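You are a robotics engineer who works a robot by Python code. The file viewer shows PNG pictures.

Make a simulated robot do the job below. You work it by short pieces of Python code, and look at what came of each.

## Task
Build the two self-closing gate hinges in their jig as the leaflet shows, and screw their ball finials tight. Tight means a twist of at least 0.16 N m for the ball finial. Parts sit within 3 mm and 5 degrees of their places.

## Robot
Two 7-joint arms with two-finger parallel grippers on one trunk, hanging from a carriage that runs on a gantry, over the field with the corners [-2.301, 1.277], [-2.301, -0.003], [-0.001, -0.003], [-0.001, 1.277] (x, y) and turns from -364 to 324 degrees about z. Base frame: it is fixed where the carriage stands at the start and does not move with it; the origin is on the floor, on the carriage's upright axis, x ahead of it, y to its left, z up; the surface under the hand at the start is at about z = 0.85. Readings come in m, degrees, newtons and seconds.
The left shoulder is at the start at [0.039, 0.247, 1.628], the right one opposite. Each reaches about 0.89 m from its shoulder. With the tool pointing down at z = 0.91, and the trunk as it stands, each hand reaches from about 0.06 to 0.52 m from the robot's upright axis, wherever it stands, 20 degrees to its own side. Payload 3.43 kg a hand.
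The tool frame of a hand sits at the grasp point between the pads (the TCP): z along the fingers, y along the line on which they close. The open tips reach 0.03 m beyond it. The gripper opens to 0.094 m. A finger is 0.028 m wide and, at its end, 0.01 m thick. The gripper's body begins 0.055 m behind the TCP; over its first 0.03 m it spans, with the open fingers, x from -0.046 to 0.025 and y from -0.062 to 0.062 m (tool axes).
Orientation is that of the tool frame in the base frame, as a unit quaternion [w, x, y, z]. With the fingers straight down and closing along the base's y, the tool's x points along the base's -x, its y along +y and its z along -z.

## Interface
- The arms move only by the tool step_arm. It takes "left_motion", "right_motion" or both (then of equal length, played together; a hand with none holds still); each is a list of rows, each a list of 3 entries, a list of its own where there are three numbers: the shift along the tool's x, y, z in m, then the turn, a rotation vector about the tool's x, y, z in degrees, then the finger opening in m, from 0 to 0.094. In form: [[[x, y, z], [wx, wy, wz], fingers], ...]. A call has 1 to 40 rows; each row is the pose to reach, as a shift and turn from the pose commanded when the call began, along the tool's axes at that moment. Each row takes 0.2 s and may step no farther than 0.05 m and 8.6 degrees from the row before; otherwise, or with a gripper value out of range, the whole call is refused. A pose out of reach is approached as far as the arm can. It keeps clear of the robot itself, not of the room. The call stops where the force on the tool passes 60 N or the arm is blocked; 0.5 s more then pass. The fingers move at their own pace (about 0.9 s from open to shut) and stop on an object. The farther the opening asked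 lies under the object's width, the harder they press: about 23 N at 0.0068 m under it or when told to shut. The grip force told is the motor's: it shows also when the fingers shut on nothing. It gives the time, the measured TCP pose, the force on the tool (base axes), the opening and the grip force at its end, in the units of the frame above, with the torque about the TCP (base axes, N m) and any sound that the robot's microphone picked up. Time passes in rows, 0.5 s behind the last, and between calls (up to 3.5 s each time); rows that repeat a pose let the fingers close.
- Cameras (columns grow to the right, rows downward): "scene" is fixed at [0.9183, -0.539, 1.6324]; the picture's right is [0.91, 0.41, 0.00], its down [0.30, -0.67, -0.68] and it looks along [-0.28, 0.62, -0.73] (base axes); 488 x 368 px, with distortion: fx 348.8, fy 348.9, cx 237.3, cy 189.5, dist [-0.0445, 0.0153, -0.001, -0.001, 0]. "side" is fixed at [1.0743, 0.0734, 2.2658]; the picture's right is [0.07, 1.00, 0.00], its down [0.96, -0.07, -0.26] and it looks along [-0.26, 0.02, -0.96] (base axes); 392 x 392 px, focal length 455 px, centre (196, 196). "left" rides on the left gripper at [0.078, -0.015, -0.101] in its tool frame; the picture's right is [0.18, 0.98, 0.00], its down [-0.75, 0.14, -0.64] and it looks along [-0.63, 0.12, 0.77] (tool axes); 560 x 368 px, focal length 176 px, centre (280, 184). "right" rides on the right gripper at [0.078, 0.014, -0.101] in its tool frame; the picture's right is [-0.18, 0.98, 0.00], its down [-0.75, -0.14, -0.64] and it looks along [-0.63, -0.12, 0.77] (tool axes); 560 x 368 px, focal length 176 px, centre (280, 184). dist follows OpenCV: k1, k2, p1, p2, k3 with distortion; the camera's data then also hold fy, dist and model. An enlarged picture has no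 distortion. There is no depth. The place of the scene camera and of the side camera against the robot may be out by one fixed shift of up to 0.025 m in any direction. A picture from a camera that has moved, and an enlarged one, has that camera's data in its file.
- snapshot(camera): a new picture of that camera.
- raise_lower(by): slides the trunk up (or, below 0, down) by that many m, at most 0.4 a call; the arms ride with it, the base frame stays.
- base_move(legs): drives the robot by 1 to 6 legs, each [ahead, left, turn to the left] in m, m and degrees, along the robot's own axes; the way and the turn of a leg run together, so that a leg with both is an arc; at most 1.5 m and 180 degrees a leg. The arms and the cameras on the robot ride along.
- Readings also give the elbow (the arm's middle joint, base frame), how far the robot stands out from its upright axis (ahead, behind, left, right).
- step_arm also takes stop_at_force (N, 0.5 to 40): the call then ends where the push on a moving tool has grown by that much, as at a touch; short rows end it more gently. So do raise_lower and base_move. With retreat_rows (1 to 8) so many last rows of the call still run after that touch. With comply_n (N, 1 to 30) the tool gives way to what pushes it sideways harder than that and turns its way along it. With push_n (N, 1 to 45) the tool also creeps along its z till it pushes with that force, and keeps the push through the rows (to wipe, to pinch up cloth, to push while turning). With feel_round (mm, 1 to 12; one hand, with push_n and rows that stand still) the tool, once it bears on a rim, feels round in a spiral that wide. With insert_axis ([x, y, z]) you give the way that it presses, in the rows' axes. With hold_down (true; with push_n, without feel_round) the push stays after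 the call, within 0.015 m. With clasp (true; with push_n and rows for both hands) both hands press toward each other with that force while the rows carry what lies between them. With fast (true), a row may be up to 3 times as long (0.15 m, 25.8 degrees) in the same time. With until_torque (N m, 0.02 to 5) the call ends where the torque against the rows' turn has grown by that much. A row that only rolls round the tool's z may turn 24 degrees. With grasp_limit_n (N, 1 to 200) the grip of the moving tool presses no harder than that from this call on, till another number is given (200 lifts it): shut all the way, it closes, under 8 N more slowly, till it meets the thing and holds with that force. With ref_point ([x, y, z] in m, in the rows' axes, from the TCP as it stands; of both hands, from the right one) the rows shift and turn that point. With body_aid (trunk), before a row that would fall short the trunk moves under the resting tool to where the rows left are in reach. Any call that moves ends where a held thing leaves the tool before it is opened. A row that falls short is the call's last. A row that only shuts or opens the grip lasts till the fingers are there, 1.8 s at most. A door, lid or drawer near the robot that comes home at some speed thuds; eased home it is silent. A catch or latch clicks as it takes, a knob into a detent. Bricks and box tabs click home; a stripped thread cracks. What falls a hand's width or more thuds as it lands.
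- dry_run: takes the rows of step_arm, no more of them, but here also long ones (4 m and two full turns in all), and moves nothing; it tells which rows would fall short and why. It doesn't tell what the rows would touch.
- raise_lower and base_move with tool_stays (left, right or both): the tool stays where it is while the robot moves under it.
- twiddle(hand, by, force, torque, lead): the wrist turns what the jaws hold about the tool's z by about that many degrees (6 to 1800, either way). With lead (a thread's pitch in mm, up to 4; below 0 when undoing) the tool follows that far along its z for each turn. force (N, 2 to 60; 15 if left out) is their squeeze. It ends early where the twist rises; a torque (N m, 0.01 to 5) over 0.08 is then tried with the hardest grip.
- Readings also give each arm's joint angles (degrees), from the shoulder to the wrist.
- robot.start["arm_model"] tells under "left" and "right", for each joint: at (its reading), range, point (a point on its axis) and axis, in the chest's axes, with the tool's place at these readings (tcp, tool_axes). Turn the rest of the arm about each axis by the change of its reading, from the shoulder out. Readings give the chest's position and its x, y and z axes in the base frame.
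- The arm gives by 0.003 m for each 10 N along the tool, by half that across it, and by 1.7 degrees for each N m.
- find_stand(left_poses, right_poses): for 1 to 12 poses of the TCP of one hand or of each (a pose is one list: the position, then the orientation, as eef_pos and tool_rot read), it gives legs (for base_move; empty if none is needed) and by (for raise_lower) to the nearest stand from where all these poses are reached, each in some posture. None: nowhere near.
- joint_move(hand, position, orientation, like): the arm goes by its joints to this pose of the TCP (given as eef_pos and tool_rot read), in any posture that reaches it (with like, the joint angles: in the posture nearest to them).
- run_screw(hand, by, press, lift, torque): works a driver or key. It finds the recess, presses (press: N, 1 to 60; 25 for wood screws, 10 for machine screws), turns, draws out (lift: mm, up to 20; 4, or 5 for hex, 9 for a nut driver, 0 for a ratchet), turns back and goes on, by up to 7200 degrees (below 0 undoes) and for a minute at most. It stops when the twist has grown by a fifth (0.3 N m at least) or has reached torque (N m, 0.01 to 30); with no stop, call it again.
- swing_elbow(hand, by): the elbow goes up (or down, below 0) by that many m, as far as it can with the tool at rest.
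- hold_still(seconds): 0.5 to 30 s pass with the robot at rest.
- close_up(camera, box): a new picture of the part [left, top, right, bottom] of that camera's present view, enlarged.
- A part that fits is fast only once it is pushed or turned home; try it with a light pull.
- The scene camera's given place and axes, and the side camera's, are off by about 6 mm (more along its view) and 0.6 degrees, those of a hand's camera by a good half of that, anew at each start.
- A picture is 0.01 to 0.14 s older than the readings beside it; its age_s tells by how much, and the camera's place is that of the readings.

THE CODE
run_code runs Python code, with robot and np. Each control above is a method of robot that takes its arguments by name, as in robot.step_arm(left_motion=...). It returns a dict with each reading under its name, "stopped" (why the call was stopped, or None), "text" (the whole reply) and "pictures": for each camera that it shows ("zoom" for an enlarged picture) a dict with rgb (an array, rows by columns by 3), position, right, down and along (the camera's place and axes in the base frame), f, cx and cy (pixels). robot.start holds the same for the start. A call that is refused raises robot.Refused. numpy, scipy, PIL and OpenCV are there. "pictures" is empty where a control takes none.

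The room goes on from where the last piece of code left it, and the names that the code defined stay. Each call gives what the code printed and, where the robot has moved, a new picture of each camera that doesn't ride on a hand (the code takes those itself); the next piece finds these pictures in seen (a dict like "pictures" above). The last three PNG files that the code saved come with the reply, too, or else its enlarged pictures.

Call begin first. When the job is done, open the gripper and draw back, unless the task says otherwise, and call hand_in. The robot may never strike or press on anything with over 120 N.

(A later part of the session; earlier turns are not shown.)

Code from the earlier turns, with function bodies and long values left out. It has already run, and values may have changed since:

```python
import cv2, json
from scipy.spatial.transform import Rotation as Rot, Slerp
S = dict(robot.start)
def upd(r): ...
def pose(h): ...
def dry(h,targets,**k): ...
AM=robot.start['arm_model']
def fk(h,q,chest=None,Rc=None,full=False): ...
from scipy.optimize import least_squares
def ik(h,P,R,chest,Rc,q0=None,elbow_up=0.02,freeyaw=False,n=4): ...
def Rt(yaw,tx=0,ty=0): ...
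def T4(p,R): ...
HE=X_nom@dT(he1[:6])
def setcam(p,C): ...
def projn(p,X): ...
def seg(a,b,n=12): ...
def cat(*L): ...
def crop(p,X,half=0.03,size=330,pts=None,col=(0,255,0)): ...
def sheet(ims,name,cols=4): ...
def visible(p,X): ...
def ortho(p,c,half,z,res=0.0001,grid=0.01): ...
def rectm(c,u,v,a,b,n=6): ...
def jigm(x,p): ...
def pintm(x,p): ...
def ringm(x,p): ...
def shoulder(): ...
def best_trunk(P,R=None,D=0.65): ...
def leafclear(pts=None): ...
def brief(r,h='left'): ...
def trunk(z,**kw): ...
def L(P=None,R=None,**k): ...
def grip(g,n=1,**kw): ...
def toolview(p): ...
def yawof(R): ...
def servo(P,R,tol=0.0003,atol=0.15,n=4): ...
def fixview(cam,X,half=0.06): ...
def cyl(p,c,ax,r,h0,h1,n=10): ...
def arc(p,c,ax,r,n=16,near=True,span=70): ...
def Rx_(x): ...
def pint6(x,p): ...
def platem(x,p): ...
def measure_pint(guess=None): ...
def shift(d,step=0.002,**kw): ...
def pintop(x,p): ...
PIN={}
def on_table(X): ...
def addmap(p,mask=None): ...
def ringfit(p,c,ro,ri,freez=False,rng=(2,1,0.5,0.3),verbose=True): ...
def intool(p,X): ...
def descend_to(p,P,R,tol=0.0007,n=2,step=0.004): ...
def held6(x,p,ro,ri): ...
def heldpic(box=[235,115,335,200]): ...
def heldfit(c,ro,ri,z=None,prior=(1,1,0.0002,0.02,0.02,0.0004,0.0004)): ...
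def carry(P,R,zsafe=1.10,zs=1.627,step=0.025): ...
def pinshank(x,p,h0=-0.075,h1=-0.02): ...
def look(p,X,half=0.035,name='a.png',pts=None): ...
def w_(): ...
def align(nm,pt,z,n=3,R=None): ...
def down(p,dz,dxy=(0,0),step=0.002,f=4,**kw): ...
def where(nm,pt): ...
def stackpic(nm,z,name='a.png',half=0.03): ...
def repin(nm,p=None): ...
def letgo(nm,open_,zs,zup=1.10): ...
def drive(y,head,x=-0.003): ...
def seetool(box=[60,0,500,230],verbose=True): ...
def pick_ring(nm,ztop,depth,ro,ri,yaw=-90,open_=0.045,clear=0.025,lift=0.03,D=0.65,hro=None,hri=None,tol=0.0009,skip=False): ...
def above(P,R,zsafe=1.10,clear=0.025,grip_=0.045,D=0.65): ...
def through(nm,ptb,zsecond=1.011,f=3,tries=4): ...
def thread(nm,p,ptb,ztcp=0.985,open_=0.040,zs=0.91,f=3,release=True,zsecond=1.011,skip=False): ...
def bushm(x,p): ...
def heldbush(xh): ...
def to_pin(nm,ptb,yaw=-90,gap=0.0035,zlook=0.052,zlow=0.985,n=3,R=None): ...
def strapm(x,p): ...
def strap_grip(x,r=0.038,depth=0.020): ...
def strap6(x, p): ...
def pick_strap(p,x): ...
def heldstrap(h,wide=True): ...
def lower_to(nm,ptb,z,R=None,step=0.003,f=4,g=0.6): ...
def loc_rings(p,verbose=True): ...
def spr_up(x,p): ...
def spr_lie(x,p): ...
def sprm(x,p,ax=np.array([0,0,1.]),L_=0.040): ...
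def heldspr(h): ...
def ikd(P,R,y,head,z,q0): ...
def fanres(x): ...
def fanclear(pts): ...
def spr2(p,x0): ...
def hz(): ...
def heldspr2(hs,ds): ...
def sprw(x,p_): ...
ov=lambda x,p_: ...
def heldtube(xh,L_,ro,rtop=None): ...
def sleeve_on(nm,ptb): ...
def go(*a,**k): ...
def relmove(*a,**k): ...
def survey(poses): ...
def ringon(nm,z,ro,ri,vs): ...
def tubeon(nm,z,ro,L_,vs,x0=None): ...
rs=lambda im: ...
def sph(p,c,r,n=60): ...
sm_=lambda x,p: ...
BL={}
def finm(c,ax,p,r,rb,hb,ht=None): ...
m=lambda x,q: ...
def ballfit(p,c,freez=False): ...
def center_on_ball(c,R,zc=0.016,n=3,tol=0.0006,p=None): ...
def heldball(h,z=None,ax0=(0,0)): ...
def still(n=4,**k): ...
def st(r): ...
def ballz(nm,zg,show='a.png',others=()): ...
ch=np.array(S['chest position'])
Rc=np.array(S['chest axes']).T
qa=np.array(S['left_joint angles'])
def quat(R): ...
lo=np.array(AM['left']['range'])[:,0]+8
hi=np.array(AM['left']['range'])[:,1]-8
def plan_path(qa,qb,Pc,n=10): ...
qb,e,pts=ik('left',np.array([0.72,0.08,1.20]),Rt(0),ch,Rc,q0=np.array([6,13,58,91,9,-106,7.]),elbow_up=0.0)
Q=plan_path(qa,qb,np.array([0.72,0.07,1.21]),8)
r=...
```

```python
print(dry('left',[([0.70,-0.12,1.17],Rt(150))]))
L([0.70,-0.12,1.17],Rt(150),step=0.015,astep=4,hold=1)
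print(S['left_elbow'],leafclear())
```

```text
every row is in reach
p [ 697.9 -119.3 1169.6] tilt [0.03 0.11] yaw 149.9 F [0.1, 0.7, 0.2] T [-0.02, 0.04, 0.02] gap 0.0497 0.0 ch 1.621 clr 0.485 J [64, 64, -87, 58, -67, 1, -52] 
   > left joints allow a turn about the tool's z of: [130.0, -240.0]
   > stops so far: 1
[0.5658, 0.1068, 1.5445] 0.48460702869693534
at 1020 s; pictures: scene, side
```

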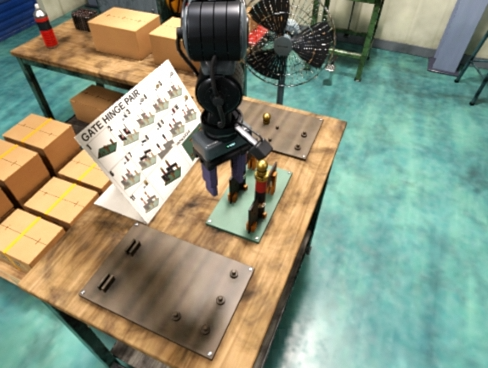

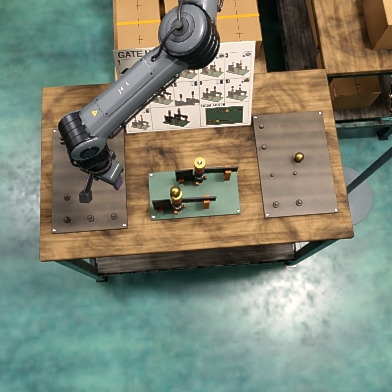

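```python
def selfmotion(q0,P,R,sgn,n=60,dq=6.):
    def f(q):
        p,r=fk('left',q);return np.r_[(p-P)*10,Rot.from_matrix(R.T@r).as_rotvec()*2]
    def Jac(q): return np.array([(f(q+np.eye(7)[i]*1e-3)-f(q))/1e-3 for i in range(7)]).T
    q=np.array(q0,float)
    for k in range(60):
        d=-np.linalg.pinv(Jac(q))@f(q);q=q+d*min(1,5/np.abs(d).max())
    out=[q.copy()];prev=None
    for i in range(n):
        J=Jac(q);v=np.linalg.svd(J)[2][-1]
        if prev is None:
            dz=fk('left',q+v,full=True)[2][3][2]-fk('left',q,full=True)[2][3][2];v=v*np.sign(dz)*sgn
        elif v@prev<0: v=-v
        prev=v;q=q+v*dq
        for k in range(3): q=q-np.linalg.pinv(Jac(q))@f(q)
        out.append(q.copy())
    return np.array(out)
qa=np.array(S['left_joint angles'])
for P in ([0.70,-0.12,1.17],[0.70,-0.16,1.10]):
  for sg in (-1,1):
    o=selfmotion(qa,np.array(P),Rt(150),sg,n=56);print(P,sg)
    for q in o[::7]:
        pts=fk('left',q,full=True)[2];print('  ',q.round(0),pts[3].round(2),'clr %.2f'%leafclear(pts))
```

```text
[0.7, -0.12, 1.17] -1
   [ 65.  64. -87.  57. -67.   2. -53.] [0.56 0.11 1.55] clr 0.49
   [ 48.  61. -54.  52. -76. -13. -62.] [0.56 0.11 1.51] clr 0.47
   [ 37.  54. -23.  47. -83. -34. -72.] [0.54 0.11 1.47] clr 0.44
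   [ 32.  44.   7.  44. -88. -58. -82.] [0.51 0.1  1.43] clr 0.40
   [ 31.  33.  34.  45. -86. -84. -96.] [0.48 0.08 1.4 ] clr 0.35
   [  29.   24.   48.   57.  -66.  -97. -121.] [0.44 0.07 1.37] clr 0.30
   [  25.   19.   45.   67.  -36.  -99. -148.] [0.41 0.07 1.35] clr 0.27
   [  22.   18.   38.   70.   -4.  -99. -174.] [0.4  0.08 1.34] clr 0.26
   [  23.   19.   30.   68.   28.  -99. -199.] [0.4  0.08 1.34] clr 0.27
[0.7, -0.12, 1.17] 1
   [ 65.  64. -87.  57. -67.   2. -53.] [0.56 0.11 1.55] clr 0.49
   [  82.   63. -119.   61.  -56.   13.  -42.] [0.57 0.09 1.58] clr 0.49
   [  97.   57. -150.   66.  -40.   23.  -28.] [0.56 0.07 1.62] clr 0.49
   [ 104.   47. -176.   70.  -17.   29.  -10.] [0.54 0.03 1.65] clr 0.49
   [ 103.   36. -197.   70.   10.   30.   11.] [ 0.51 -0.02  1.65] clr 0.49
   [  96.   25. -216.   67.   37.   24.   33.] [ 0.48 -0.06  1.62] clr 0.49
   [  84.   18. -237.   60.   59.   10.   52.] [ 0.45 -0.08  1.57] clr 0.49
   [  72.   13. -260.   53.   75.  -11.   68.] [ 0.43 -0.08  1.51] clr 0.43
   [  59.   13. -286.   47.   84.  -37.   80.] [ 0.42 -0.06  1.46] clr 0.38
[0.7, -0.16, 1.1] -1
   [ 62.  44. -94.  25. -61.  12. -61.] [0.51 0.01 1.49] clr 0.45
   [ 61.  36. -84.   6. -65.   9. -74.] [ 0.48 -0.02  1.48] clr 0.42
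   [  59.   28. -112.   -5.  -60.   35.  -63.] [ 0.44 -0.04  1.45] clr 0.38
   [  52.   22. -134.  -16.  -48.   58.  -45.] [ 0.41 -0.02  1.4 ] clr 0.33
   [  43.   22. -147.  -26.  -25.   71.  -19.] [0.4  0.02 1.37] clr 0.29
   [  38.   26. -152.  -29.    3.   74.   10.] [0.42 0.06 1.36] clr 0.29
   [  39.   32. -161.  -24.   31.   69.   38.] [0.45 0.07 1.37] clr 0.32
   [  46.   37. -181.  -14.   51.   55.   61.] [0.49 0.07 1.41] clr 0.37
   [  55.   38. -210.   -5.   60.   35.   77.] [0.51 0.05 1.45] clr 0.41
[0.7, -0.16, 1.1] 1
   [ 62.  44. -94.  25. -61.  12. -61.] [0.51 0.01 1.49] clr 0.45
   [  70.   46. -121.   37.  -48.   24.  -41.] [0.52 0.02 1.52] clr 0.45
   [  80.   44. -148.   46.  -29.   32.  -20.] [0.52 0.01 1.55] clr 0.45
   [  84.   39. -173.   50.   -5.   36.    2.] [ 0.51 -0.01  1.56] clr 0.45
   [  83.   32. -194.   48.   21.   34.   26.] [ 0.49 -0.04  1.56] clr 0.45
   [  76.   27. -214.   39.   45.   26.   51.] [ 0.48 -0.04  1.53] clr 0.45
   [  68.   26. -235.   25.   61.   12.   74.] [ 0.48 -0.03  1.49] clr 0.43
   [  62.   32. -241.    6.   65.    9.   88.] [0.5  0.01 1.48] clr 0.43
   [  56.   38. -212.   -4.   61.   34.   77.] [0.51 0.05 1.45] clr 0.41
at 1020 s; pictures: none, as the robot has not moved
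```

```python
def tilted(yaw,d,ang):
    d=np.array([d[0],d[1],0.]);d/=np.linalg.norm(d)
    return Rot.from_rotvec(np.cross([0,0,-1.],d)*np.radians(ang)).as_matrix()@Rt(yaw)
Rw=tilted(215,[0.84,-0.55],20);Pw=np.array([0.73,-0.13,1.17]);print(Rw[:,2])
o=selfmotion(qa,Pw,Rw,-1,n=56)
for q in o[::5]:
    pts=fk('left',q,full=True)[2];print('  ',q.round(0),pts[3].round(2),'clr %.2f'%leafclear(pts))
print(dry('left',[(Pw,Rw)]))
```

```text
[ 0.2861 -0.1874 -0.9397]
   [ 51.  72. -76.  73. -49. -16.  14.] [0.57 0.16 1.55] clr 0.46
   [ 35.  70. -52.  72. -53. -21.   8.] [0.57 0.18 1.52] clr 0.46
   [ 22.  65. -29.  70. -58. -29.  -0.] [0.55 0.18 1.49] clr 0.46
   [ 14.  56.  -7.  69. -62. -40. -11.] [0.53 0.19 1.44] clr 0.42
   [ 11.  45.  12.  68. -63. -53. -26.] [0.5  0.18 1.4 ] clr 0.36
   [ 12.  34.  27.  70. -58. -66. -44.] [0.46 0.16 1.36] clr 0.31
   [ 13.  25.  36.  74. -45. -75. -65.] [0.42 0.14 1.34] clr 0.27
   [ 14.  19.  40.  77. -26. -79. -87.] [0.39 0.12 1.32] clr 0.24
   [  16.   15.   40.   78.   -5.  -80. -108.] [0.37 0.1  1.32] clr 0.23
   [  19.   12.   39.   78.   16.  -79. -129.] [0.36 0.08 1.32] clr 0.23
   [  24.   10.   40.   75.   36.  -77. -150.] [0.36 0.06 1.33] clr 0.24
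   [  31.    7.   46.   72.   53.  -71. -172.] [0.36 0.02 1.35] clr 0.25
every row is in reach
at 1020 s; pictures: scene, side
```

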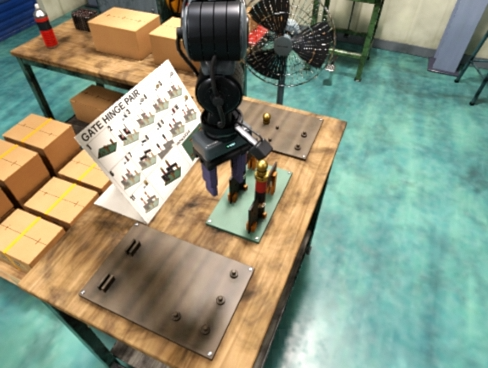

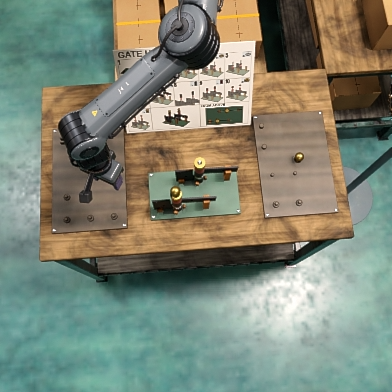

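```python
L(Pw,Rw,step=0.015,astep=5,hold=1)
for k in range(3):
    z=S['left_elbow'][2]
    if z<1.34: break
    r=upd(robot.swing_elbow(hand='left',by=-float(min(0.1,z-1.325))));st(r);print(S['left_elbow'],leafclear())
    if r['stopped']: break
```

```text
p [ 730.  -130.8 1170.9] tilt [ 16.28 -11.04] yaw -143.6 F [0.2, 0.5, 0.9] T [0.0, -0.01, 0.04] gap 0.0497 0.0 ch 1.619 clr 0.461 J [53, 73, -78, 73, -48, -15, 15] 
   > left joints allow a turn about the tool's z of: [200.0, -170.0]
   > stops so far: 1
p [ 730.1 -130.5 1170.7] yaw -143.7 tilt [ 16.25 -10.96] F [0.5, -0.5, 0.1] T [-0.01, 0.02, 0.01] gap 0.0497 0.0 J [15, 59, -12, 69, -61, -36, -8] None
   > stops so far: 1
[0.5389, 0.1867, 1.4531] 0.42824746145261217
p [ 730.4 -130.6 1170. ] yaw -143.8 tilt [ 16.45 -10.9 ] F [-1.2, -0.4, -0.7] T [0.01, 0.02, 0.04] gap 0.0497 0.1 J [12, 32, 29, 71, -56, -68, -47] None
   > stops so far: 1
[0.4509, 0.1511, 1.3524] 0.299686541929132
p [ 730.5 -130.6 1170.2] yaw -143.8 tilt [ 16.45 -10.9 ] F [-0.8, -0.2, 0.3] T [-0.01, 0.0, -0.04] gap 0.0497 0.2 J [14, 22, 38, 75, -37, -77, -74] None
   > stops so far: 1
[0.408, 0.1273, 1.3264] 0.2552750967932831
at 1028 s; pictures: scene, side
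```

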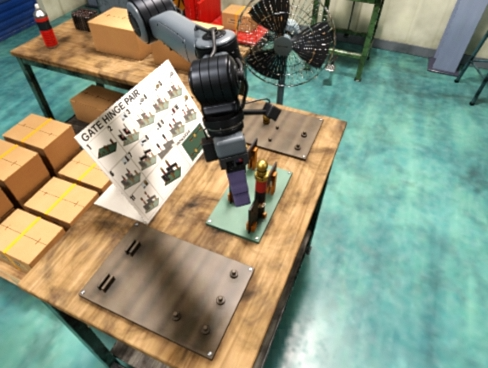

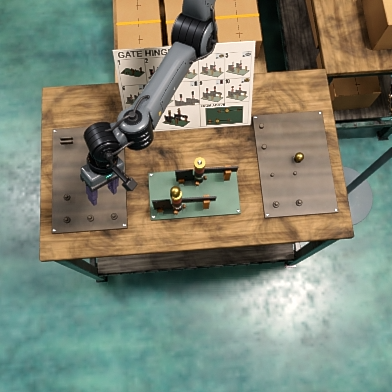

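```python
L([0.715,-0.03,1.15],Rt(-50),step=0.02,astep=6,quiet=True)
L([0.714,0.051,1.14],Rt(50),step=0.02,astep=6,quiet=True)
L([0.714,0.051,1.11],Rt(100),step=0.02,astep=6,hold=1)
print(S['left_elbow'],leafclear())
FB={}
p,x=ballz('F',1.0233,None);FB['F']=x
p,x,h=center_on_ball(x,Rt(100),p=p)
p,x=ballz('F',1.0233)
```

```text
p [ 713.3   50.2 1108.8] tilt [ 0.09 -0.07] yaw 99.8 F [0.0, 0.2, -0.1] T [0.01, -0.03, -0.03] gap 0.0497 0.0 ch 1.621 clr 0.246 J [15, 19, 47, 67, 64, -91, 60] 
   > left joints allow a turn about the tool's z of: [360.0, -130.0]
   > stops so far: 1
[0.3975, 0.1189, 1.3254] 0.24590282900968724
finial F off [-0.34  0.2 ] bottom z 1023.22 in tool [-1.12  0.27 59.43] tilt [ 0.12 -0.03] True
p [ 713.7   51.4 1066.3] tilt [0.07 0.09] yaw 100.2 F [0.0, -0.4, 0.3] T [0.0, 0.01, 0.0] gap 0.0497 0.0 ch 1.621 clr 0.247 J [20, 16, 56, 60, 56, -80, 61] 
   > left joints allow a turn about the tool's z of: [360.0, -190.0]
   > stops so far: 1
in tool [ 0.65  0.28 15.18] True [0.07 0.  ] z 1.0503
in tool [ 0.26 -0.65 15.39] True [0.14 0.01] z 1.0503
in tool [ 0.43 -0.58 15.24] True [0.13 0.01] z 1.0504
finial F off [-0.31  0.27] bottom z 1023.20 in tool [-0.16 -0.45 16.57] tilt [0.13 0.01] True
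at 1042 s; pictures: scene, side, a.png
```

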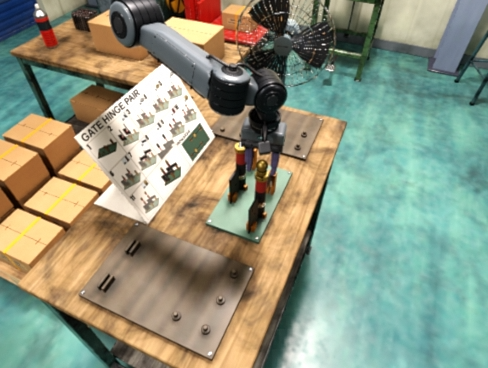

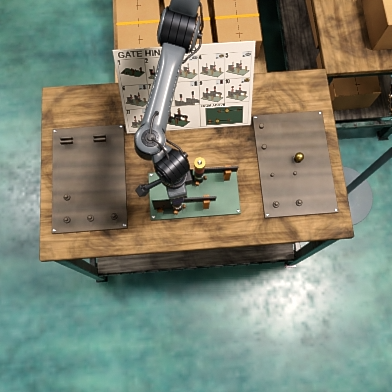

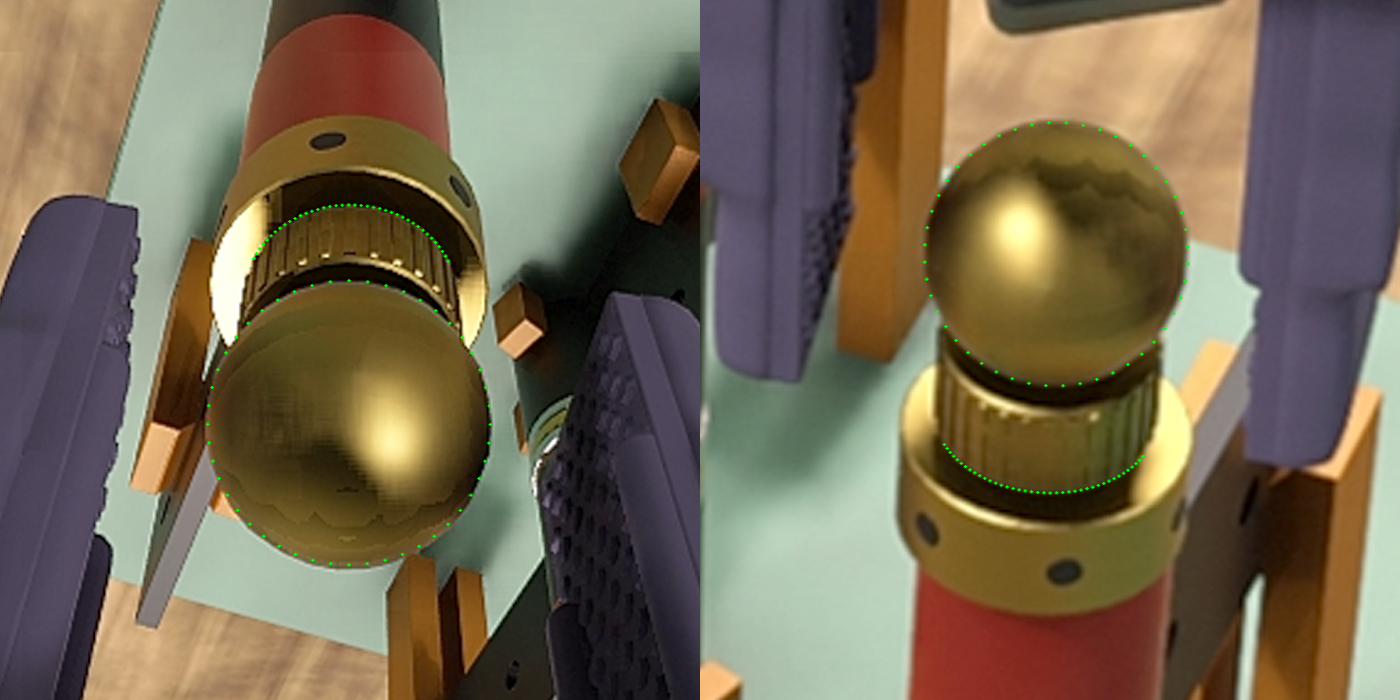

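```python
def tz(n=6):
    v=[]
    for i in range(n):
        r=upd(robot.hold_still(seconds=0.5));v.append(r['left_torque']+r['left_mean force'])
    v=np.array(v);print('  torque mean',v[:,:3].mean(0).round(3),'sd',v[:,2].std().round(3),'F',v[:,3:].mean(0).round(2));return v[:,2].mean()
def turn(deg,step=6.,ut=0.10,push=2,ref=(0.0002,0.0001,0.016)):
    n=int(np.ceil(abs(deg)/step));rows=[[[0,0,0],[0,0,deg*(i+1)/n],0.0] for i in range(n)]
    y0=yawof(pose('left')[1]);kw=dict(push_n=push) if push else {}
    r=upd(robot.step_arm(left_motion=rows,until_torque=ut,ref_point=list(ref),**kw));st(r)
    d=(y0-yawof(pose('left')[1])+90)%360-90;print('  turned %.1f'%d);return r,d
def rewind(nm,zb,yaw=100,zc=0.016,tol=0.0006):
    grip(0.048,2)
    P0,R0=pose('left');y0=yawof(R0);d=(yaw-y0+90)%360-90;n=max(1,int(np.ceil(abs(d)/8)))
    r=upd(robot.step_arm(left_motion=[[[0,0,0],[0,0,-d*(i+1)/n],0.048] for i in range(n)]+[[[0,0,0],[0,0,-d],0.048]]))
    for i in range(4):
        p,x=ballz(nm,zb,None);h=intool(p,x)
        if (np.abs(h[:2]-[0.0002,0.0001]).max()<tol and abs(h[2]-zc)<0.0015 and np.degrees(np.abs(p['T'][:2,2]).max())<0.6) or i==3: break
        R=Rt(yaw);Pg=x-R@[0.0002,0.0001,zc];Pg=p['T'][:3,3]+(Pg-p['T'][:3,3])*0.85
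        relmove(p['T'],T4(Pg,R),hold=1,quiet=True)
    return p,x
grip(0.0,2);tz(3)
r,d=turn(180)
tz(4)
p,x=ballz('F',1.0225)
```

```text
p [ 713.6   52.7 1066.2] tilt [-0.04  0.48] yaw 100.2 F [-0.2, 0.9, 0.1] T [-0.01, -0.02, 0.02] gap 0.0283 22.9 ch 1.621 clr 0.248 J [20, 16, 56, 60, 57, -80, 61] 
   > left_mean force: [-0.11, 0.2, 0.52]
   > left joints allow a turn about the tool's z of: [360.0, -200.0]
   > stops so far: 1
  torque mean [ 0.007  0.003 -0.003] sd 0.012 F [-0.13  0.09  0.64]
p [ 714.4   50.5 1065.4] yaw -79.9 tilt [0.15 0.18] F [1.0, -1.0, 0.4] T [-0.09, -0.05, 0.03] gap 0.0283 23.1 J [7, 18, 60, 67, -28, -86, -39] None
   > left joints allow a turn about the tool's z of: [230.0, -360.0]
   > stops so far: 1
  turned 180.1
  torque mean [-0.015 -0.008 -0.008] sd 0.024 F [ 0.2  -0.98  0.01]
finial F off [-0.35  0.43] bottom z 1023.07 in tool [ 0.15  0.3  16.  ] tilt [0.13 0.3 ] True
at 1053 s; pictures: scene, side, a.png
```

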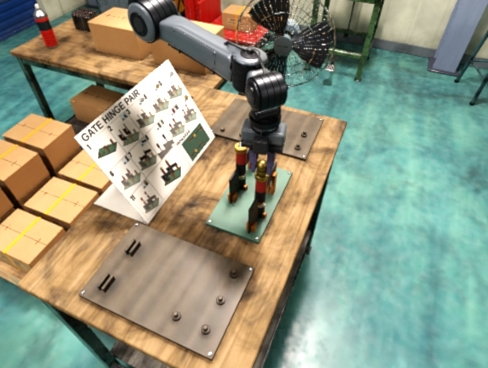

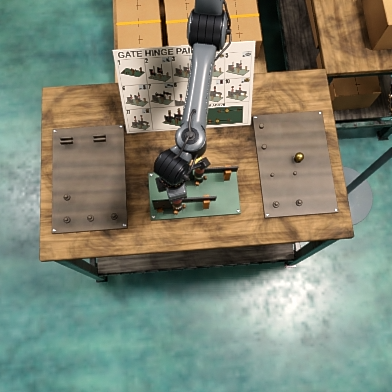

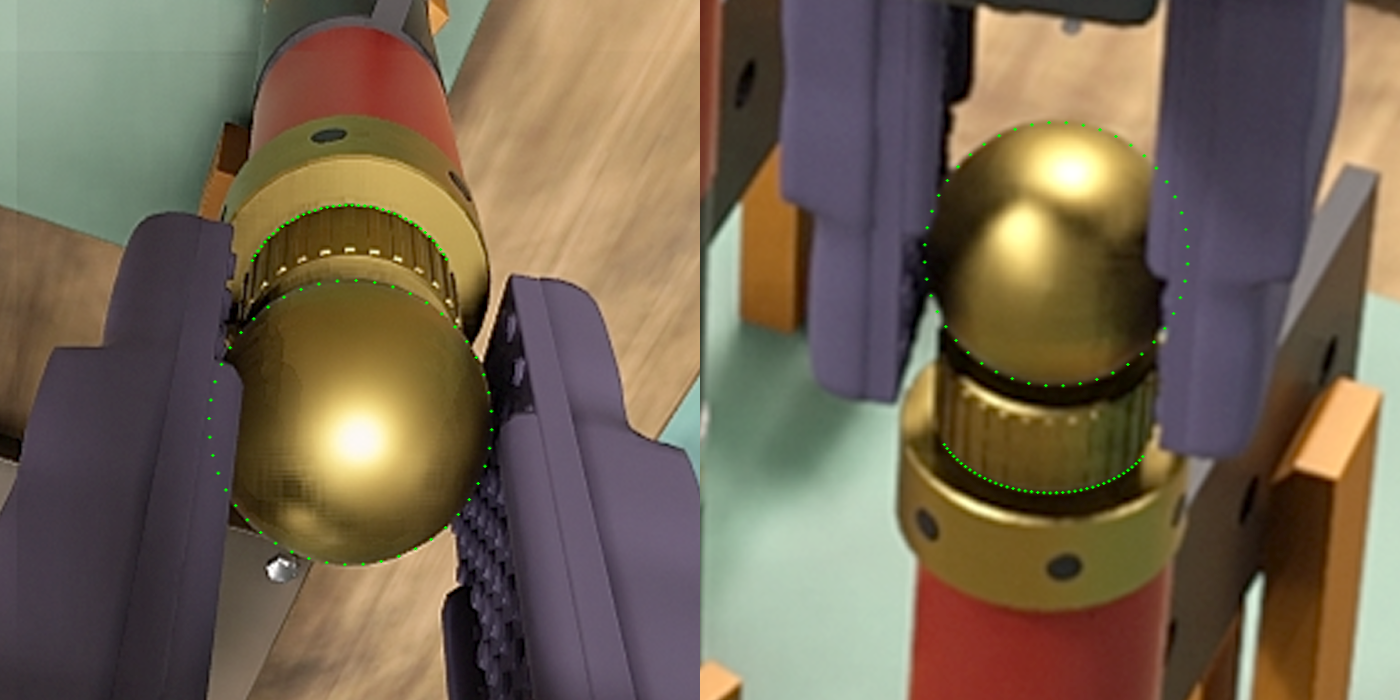

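```python
for k in range(3):
    p,x=rewind('F',1.0225)
    grip(0.0,2)
    r,d=turn(180)
    t=tz(4)
    if r['stopped'] or d<175: break
p,x=ballz('F',1.0215)
```

```text
p [ 714.8   52.  1063.8] tilt [0.13 0.34] yaw -79.9 F [0.9, 0.3, 0.2] T [0.0, 0.0, -0.01] gap 0.0483 0.0 ch 1.621 clr 0.228 J [7, 18, 60, 67, -28, -86, -39] 
   > left_mean force: [0.21, -0.35, 0.34]
   > left joints allow a turn about the tool's z of: [230.0, -360.0]
   > stops so far: 1
finial F off [-0.29  0.34] bottom z 1022.48 in tool [ 0.41 -0.18 16.26] tilt [0.05 0.24] True
p [ 713.5   52.1 1064.4] tilt [0.06 0.25] yaw 100.3 F [0.7, 0.0, 0.2] T [0.01, 0.01, -0.04] gap 0.0283 23.0 ch 1.621 clr 0.249 J [21, 16, 57, 59, 58, -79, 60] 
   > left_mean force: [0.31, 0.07, 0.26]
   > left joints allow a turn about the tool's z of: [360.0, -190.0]
   > stops so far: 1
p [ 713.2   50.2 1064.1] yaw -61.3 tilt [0.41 0.02] F [0.6, 0.0, -0.5] T [0.06, -0.01, -0.06] gap 0.0283 23.2 J [8, 16, 59, 68, -18, -86, -30] stopped in row 29 (left hand): the torque grew by the amount asked; the commanded pose is now the measured one
   > left joints allow a turn about the tool's z of: [250.0, -360.0]
   > stops so far: 1
   > stopped in row 29 (left hand): the torque grew by the amount asked; the commanded pose is now the measured one
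  turned 161.6
  torque mean [-0.012  0.028 -0.065] sd 0.026 F [ 0.32 -0.47  0.03]
finial F off [ 0.43 -0.69] bottom z 1019.75 in tool [-0.92  0.59 18.38] tilt [0.28 0.1 ] True
at 1069 s; pictures: scene, side, a.png
```

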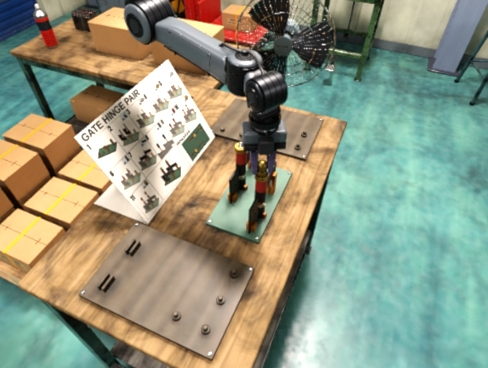

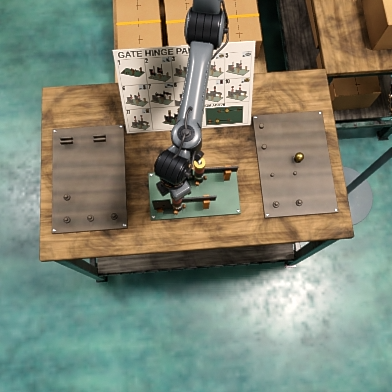

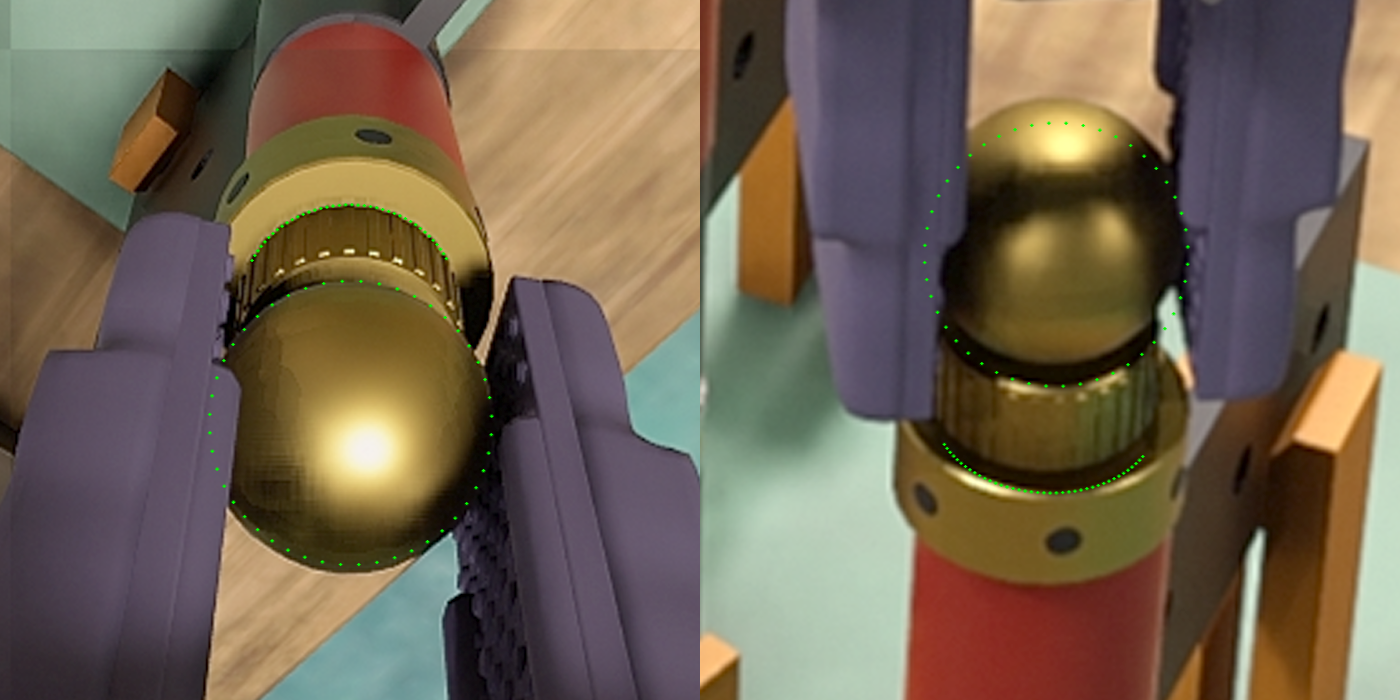

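```python
def nudge(deg,ref=(0.0002,0.0001,0.016),n=4):
    rows=[[[0,0,0],[0,0,deg*s],0.0] for s in (0.5,1,1)]
    r=upd(robot.step_arm(left_motion=rows,ref_point=list(ref)))
    v=[r['left_torque'][2]]+[upd(robot.hold_still(seconds=0.5))['left_torque'][2] for i in range(n)]
    extra=[l for l in r['text'].split('\n') if not l.startswith(('left','right_','time','trunk travel','robot x','stands out','chest','stops so far'))]
    print('yaw %.1f'%yawof(pose('left')[1]),'Tz',v,'mean %.3f'%np.mean(v),'F',S['left_mean force'],'gap',S['left_finger_gap'],extra);return np.mean(v)
for k in range(4):
    t=nudge(2)
    if abs(t)>0.15: break
```

```text
yaw -62.9 Tz [0.14, 0.18, 0.14, 0.13, 0.12] mean 0.142 F [0.18, -0.23, -0.4] gap 0.0283 []
yaw -64.8 Tz [0.14, 0.1, 0.16, 0.14, 0.13] mean 0.134 F [1.02, -0.07, 0.1] gap 0.0283 []
yaw -67.0 Tz [0.21, 0.21, 0.17, 0.2, 0.17] mean 0.192 F [0.32, -0.05, 0.17] gap 0.0283 []
at 1077 s; pictures: scene, side
```

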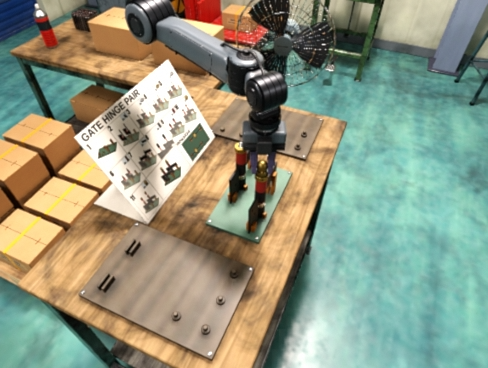

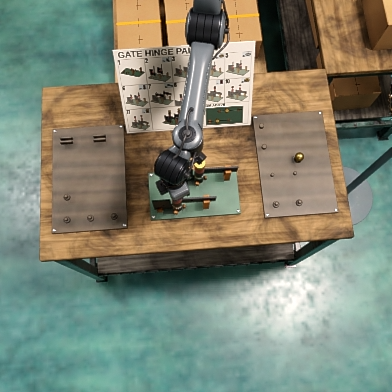

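```python
for k in range(5):
    t=nudge(1.5,n=5)
    if abs(t)>0.235: break
TQ={'F':t}
```

```text
yaw -68.2 Tz [0.2, 0.19, 0.2, 0.19, 0.2, 0.2] mean 0.197 F [0.61, -1.15, -0.45] gap 0.0283 []
yaw -70.2 Tz [0.28, 0.22, 0.19, 0.22, 0.2, 0.18] mean 0.215 F [0.37, -0.67, 0.06] gap 0.0283 []
yaw -71.2 Tz [0.2, 0.18, 0.23, 0.22, 0.17, 0.19] mean 0.198 F [1.57, -0.11, 0.12] gap 0.0283 []
yaw -72.8 Tz [0.29, 0.24, 0.24, 0.21, 0.17, 0.2] mean 0.225 F [0.2, -0.11, 0.14] gap 0.0283 []
yaw -74.5 Tz [0.15, 0.18, 0.12, 0.12, 0.14, 0.13] mean 0.140 F [-0.23, 0.23, 0.03] gap 0.0282 []
at 1093 s; pictures: scene, side
```

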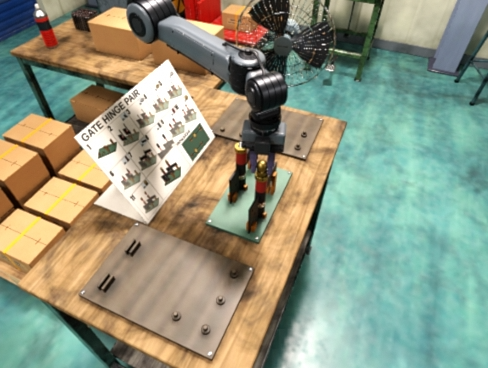

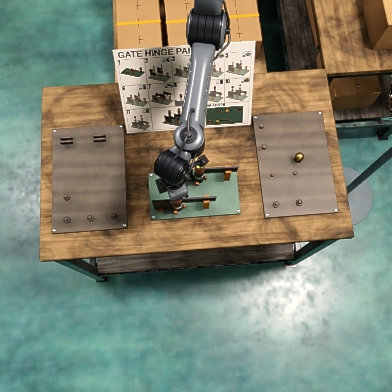

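```python
def knurl(q=None,rr=0.0129,zz=None,c=None):
    # unwrap the knurled band as seen by the hand camera, in tool angles
    if q is None: q=heldpic([230,95,345,200])
    else: q=dict(q);setcam(q,HE)
    if c is None: c=np.array([0.0003,0.0002,0.0162])
    a=np.radians(np.arange(-70,50,0.1));zs=np.arange(0.011,0.027,0.00008)
    A,Z=np.meshgrid(a,zs[::-1]);X=np.stack([c[0]+rr*np.cos(A),c[1]+rr*np.sin(A),c[2]+Z],-1).reshape(-1,3)
    u=projn(q,X).reshape(*A.shape,2).astype(np.float32)-0.5
    return (255*(cv2.remap(q['rgb'],u[...,0],u[...,1],cv2.INTER_CUBIC)/255.)**0.7).astype(np.uint8)
k0=knurl(p);k1=knurl()
print(r['text'][-300:]);print(S['text'][-400:])
sheet([k0,k1],'a.png',1)
q=fixview('scene',[*PIN['F'][:2],0.98],0.1);sheet([crop(q,[*PIN['F'][:2],0.98],0.1,900)],'b.png')
```

```text
-73.8]
stands out: [0.496, 0.094, 0.718, 0.311]
chest position: [-0.0059, 0.1536, 1.6213]
chest axes: [[0.2725, -0.9622, 0.0001], [0.9622, 0.2725, 0.0], [0.0, 0.0001, 1.0]]
stops so far: 1
stopped in row 29 (left hand): the torque grew by the amount asked; the commanded pose is now the measured one
p: 0.094
right_finger_force: 0.0
right_joint angles: [3.3, 0.2, 0.1, 99.1, 0.7, -102.4, -0.8]
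right_elbow: [-0.2189, 0.0001, 1.2833]
trunk travel left (down, up): [-0.774, 0.007]
robot x, y, heading: [-0.0014, 0.1521, -73.8]
stands out: [0.496, 0.094, 0.718, 0.311]
chest position: [-0.0059, 0.1536, 1.6214]
chest axes: [[0.2725, -0.9622, 0.0], [0.9622, 0.2725, 0.0], [0.0, 0.0, 1.0]]
stops so far: 1
at 1093 s; pictures: a.png, b.png
```

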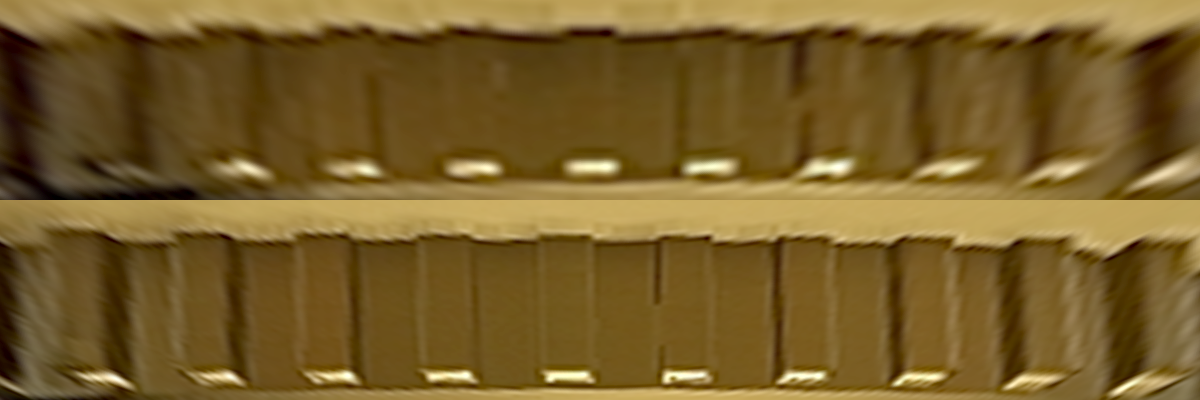

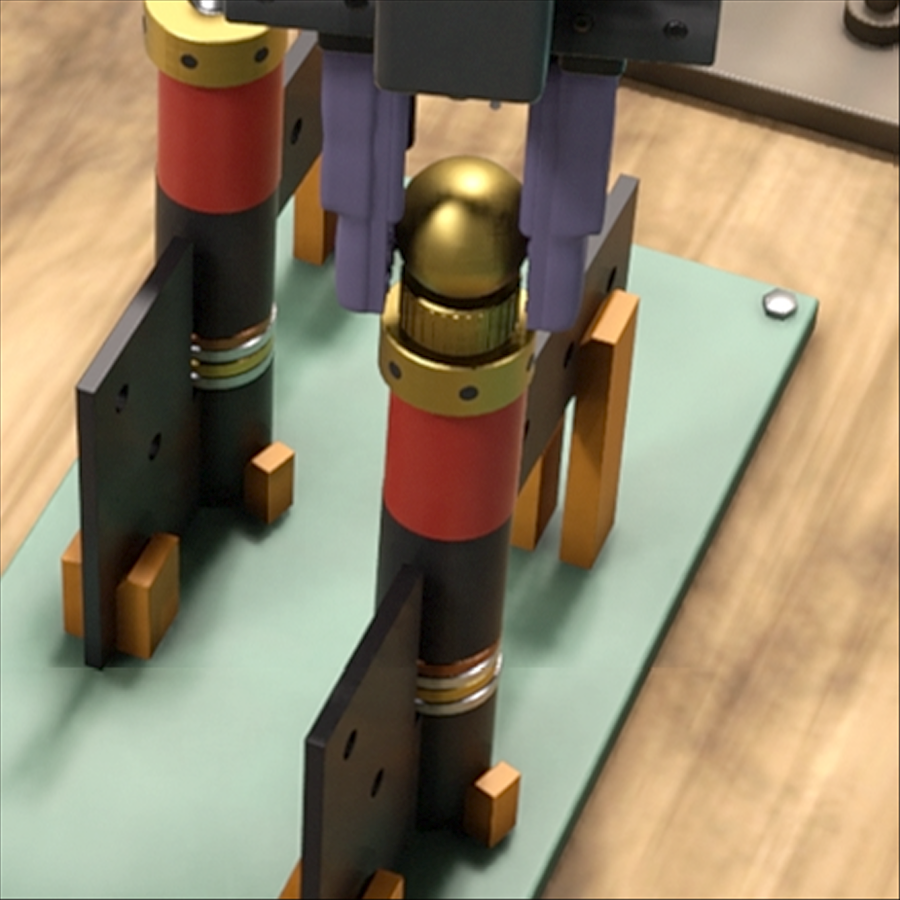

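```python
print([k for k in S if not k.startswith(('left_','right_','stopped'))])
ks=[k1]
for k in range(2):
    t=nudge(2,n=4);ks.append(knurl())
    if t>0.24: break
sheet(ks,'a.png',1)
print([k for k in S if not k.startswith(('left_','right_','stopped'))])
```

```text
['text', 'time', 'trunk travel left (down, up)', 'robot x, y, heading', 'stands out', 'chest position', 'chest axes', 'pictures', 'arm_model', "left joints allow a turn about the tool's z of", 'left hand out of reach, approached as far as the arm can', 'fingers rolled', 'strokes', 'stops so far']
yaw -76.4 Tz [0.26, 0.23, 0.17, 0.22, 0.2] mean 0.216 F [-1.08, 0.14, 2.57] gap 0.0282 []
yaw -78.2 Tz [0.18, 0.18, 0.16, 0.21, 0.2] mean 0.186 F [-1.1, -0.53, 2.96] gap 0.028 []
['text', 'time', 'trunk travel left (down, up)', 'robot x, y, heading', 'stands out', 'chest position', 'chest axes', 'pictures', 'arm_model', "left joints allow a turn about the tool's z of", 'left hand out of reach, approached as far as the arm can', 'fingers rolled', 'strokes', 'stops so far']
at 1099 s; pictures: scene, side, a.png
```

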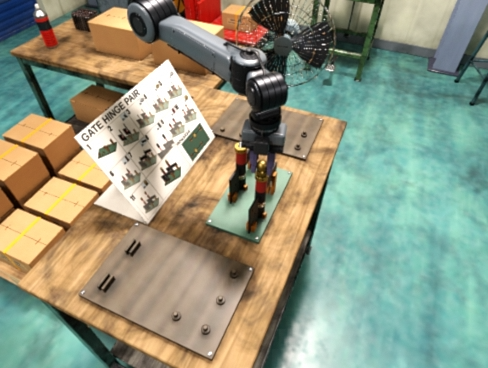

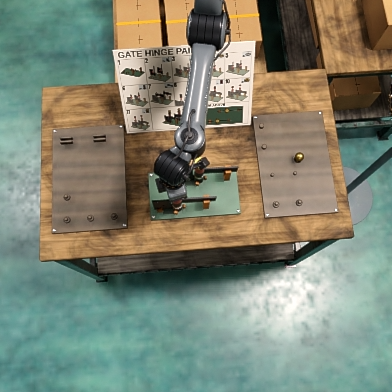

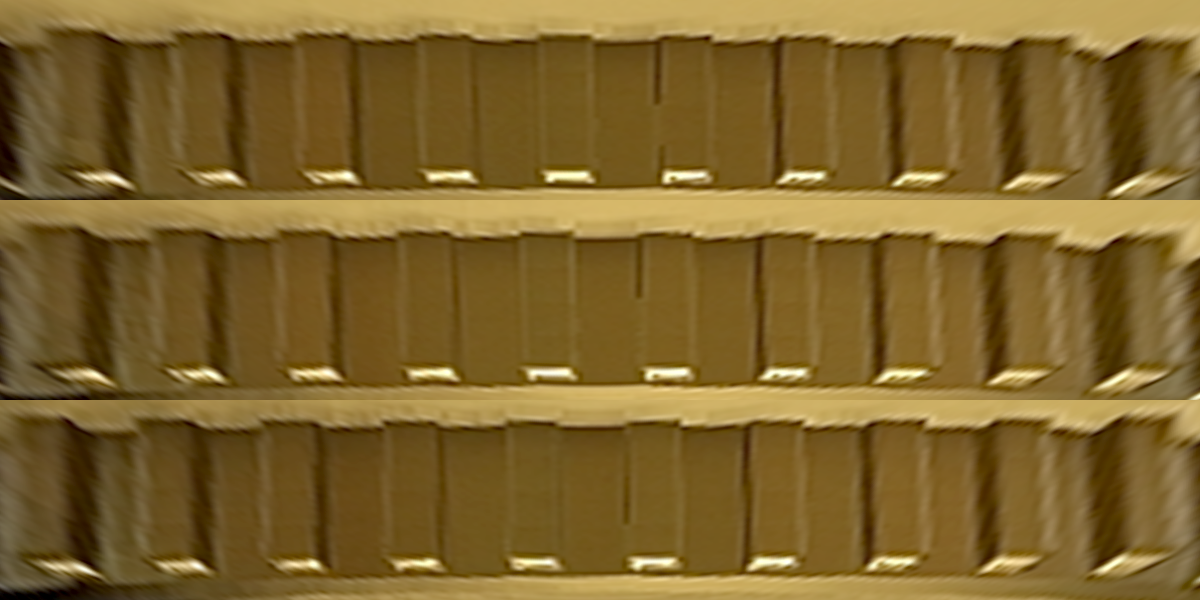

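```python
p,x=rewind('F',1.0216,yaw=-50)
ks=[knurl()]
grip(0.0,2);ks.append(knurl())
for k in range(3):
    t=nudge(1.5,n=3);ks.append(knurl())
    if t>0.27: break
sheet(ks,'a.png',1)
```

```text
p [ 714.6   50.8 1063.4] tilt [-0.02  0.16] yaw -78.8 F [-0.5, 0.2, -0.4] T [0.0, -0.05, -0.02] gap 0.048 0.0 ch 1.621 clr 0.227 J [8, 18, 60, 67, -26, -85, -39] 
   > left_mean force: [-0.19, -0.11, 0.84]
   > left joints allow a turn about the tool's z of: [230.0, -360.0]
   > stops so far: 1
finial F off [-0.06 -0.08] bottom z 1022.24 in tool [ 0.33  0.76 15.3 ] tilt [-0.01  0.07] True
finial F off [ 0.  -0.1] bottom z 1022.26 in tool [ 0.4  -0.16 15.91] tilt [-0.    0.11] True
p [ 714.9   51.6 1064.2] tilt [-0.01  0.26] yaw -49.8 F [-1.1, 0.1, 0.3] T [0.03, -0.04, 0.01] gap 0.0278 23.2 ch 1.621 clr 0.222 J [8, 16, 59, 68, -12, -86, -23] 
   > left_mean force: [-0.01, -0.39, 0.16]
   > left joints allow a turn about the tool's z of: [260.0, -340.0]
   > stops so far: 1
yaw -50.8 Tz [0.26, 0.23, 0.27, 0.21] mean 0.242 F [-0.16, -0.53, 0.07] gap 0.0278 []
yaw -52.2 Tz [0.26, 0.26, 0.24, 0.26] mean 0.255 F [0.22, -0.06, -0.21] gap 0.0278 []
yaw -53.7 Tz [0.29, 0.22, 0.22, 0.22] mean 0.237 F [0.57, -1.42, -0.03] gap 0.0277 []
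at 1110 s; pictures: scene, side, a.png
```

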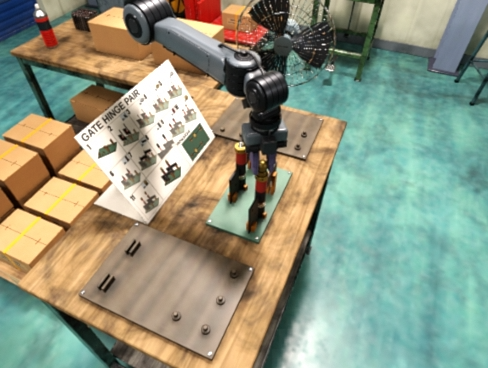

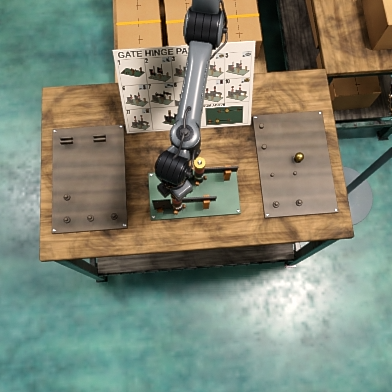

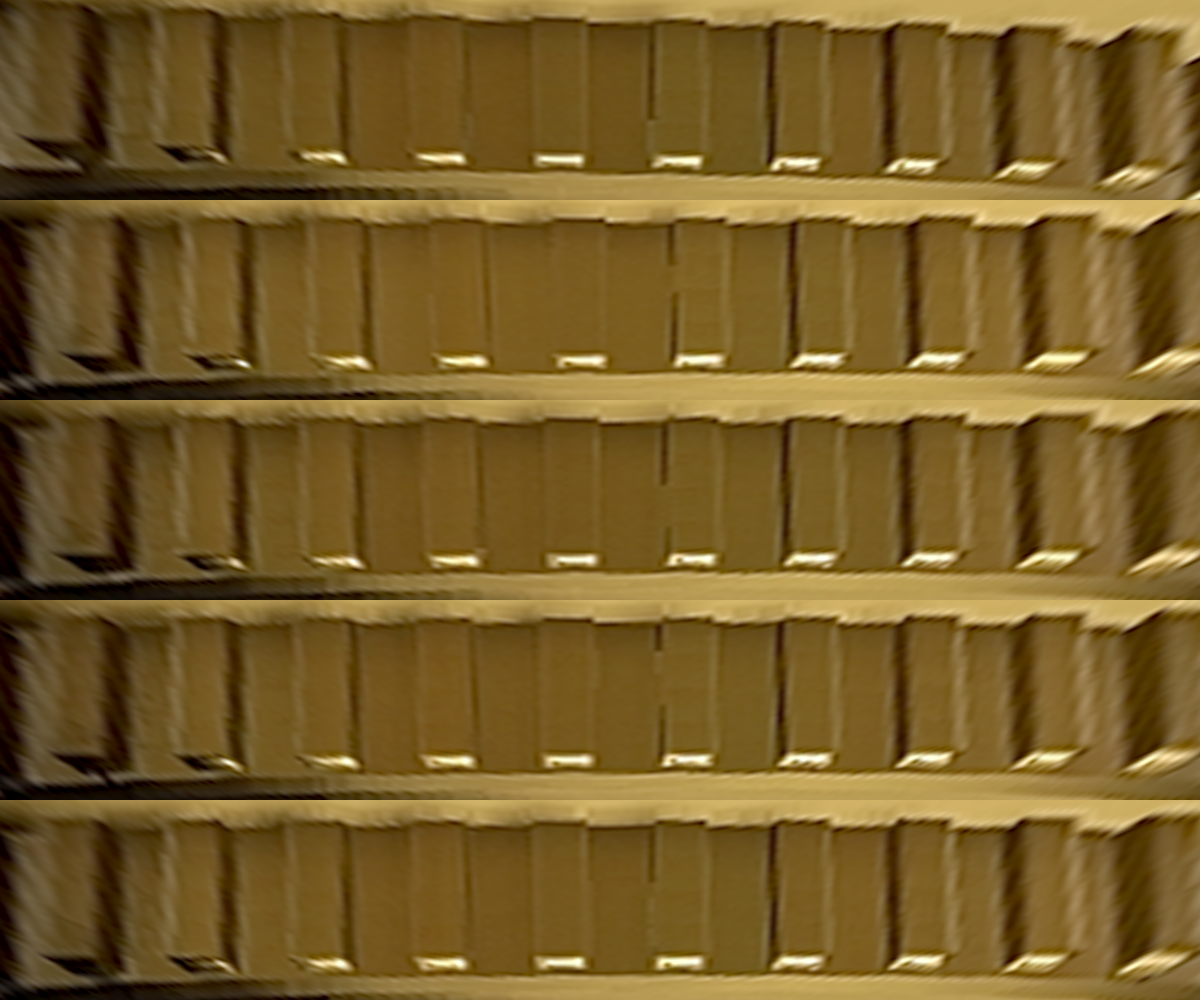

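```python
TQ['F']=0.25
grip(0.05,3)
p=seetool(verbose=False)
r=down(p,-0.075,step=0.015,f=4)
p,x=ballz('F',1.022,'c.png')
trunk(1.63)
L([0.68,0.22,1.15],Rt(-40),step=0.025,astep=6,quiet=True)
drive(0.28,-72)
b=BL['ball2'];R=Rt(-30)
print(best_trunk([b[0],b[1],b[2]+0.016],R,0.65))
above([b[0],b[1],b[2]+0.016],R,grip_=0.05,clear=0.04)
p=seetool();x=ballfit(p,b);print(x,b);look(p,b[:3]-[0,0,0.008]);print(leafclear())
```

```text
p [ 713.3   52.7 1064.6] tilt [-0.05  0.15] yaw -54.3 F [0.8, 0.1, 0.2] T [0.0, 0.01, 0.01] gap 0.0498 0.0 ch 1.621 clr 0.221 J [8, 16, 59, 69, -15, -86, -26] 
   > left_mean force: [0.11, -0.61, 0.23]
   > left joints allow a turn about the tool's z of: [250.0, -350.0]
   > stops so far: 1
p [ 715.4   52.1 1140. ] tilt [0.05 0.1 ] yaw -54.3 F [-0.1, 0.5, 0.2] T [-0.02, -0.01, 0.03] gap 0.0498 0.2 ch 1.621 clr 0.218 J [10, 14, 62, 81, -16, -99, -27] 
   > left joints allow a turn about the tool's z of: [200.0, -270.0]
   > stops so far: 1
finial F off [-0.01 -0.09] bottom z 1022.36 in tool [-0.55 -1.06 91.79] tilt [0.09 0.02] True
p [ 714.2   52.2 1145.7] tilt [-0.05  0.15] yaw -54.3 F [0.5, 0.6, -0.7] T [0.0, -0.01, 0.02] gap 0.0498 0.1 ch 1.627 clr 0.223 J [10, 14, 61, 82, -14, -99, -29] 
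   > stops so far: 1
p [ 678.8  348.4 1150. ] tilt [ 0.18 -0.19] yaw -40.1 F [-0.4, 0.7, -0.3] T [0.01, 0.0, 0.0] gap 0.0498 0.0 ch 1.626 clr 0.195 J [4, 8, 83, 93, -14, -102, -36] 
   > stops so far: 1
[-0.0055, 0.2811, -74.0] right [-0.1225, -0.2184, 1.1473] [-0.2212, 0.129, 1.2893]
(1.627, np.float64(0.3707151027690639))
trunk 1.627 h 0.371
p [580.1 458.9 940.4] tilt [-0.16  0.28] yaw -30.0 F [-0.3, 0.3, 0.0] T [-0.01, 0.0, -0.04] gap 0.0498 0.1 ch 1.626 clr 0.172 J [-4, 2, 94, 67, -10, -69, -41] 
   > left joints allow a turn about the tool's z of: [290.0, -320.0]
   > stops so far: 1
loc: n 27 / 31 med 0.144 d mm [1.29 1.21 0.49] deg [ 0.01  0.04 -0.11]
  tool(pic) [581.27 459.99 940.84] tilt [-0.2   0.29] yaw -30.12
[0.5812 0.4599 0.8874] [0.5811 0.4594 0.8874 0.0148]
0.17162553364702507
at 1124 s; pictures: scene, side, c.png, a.png
```

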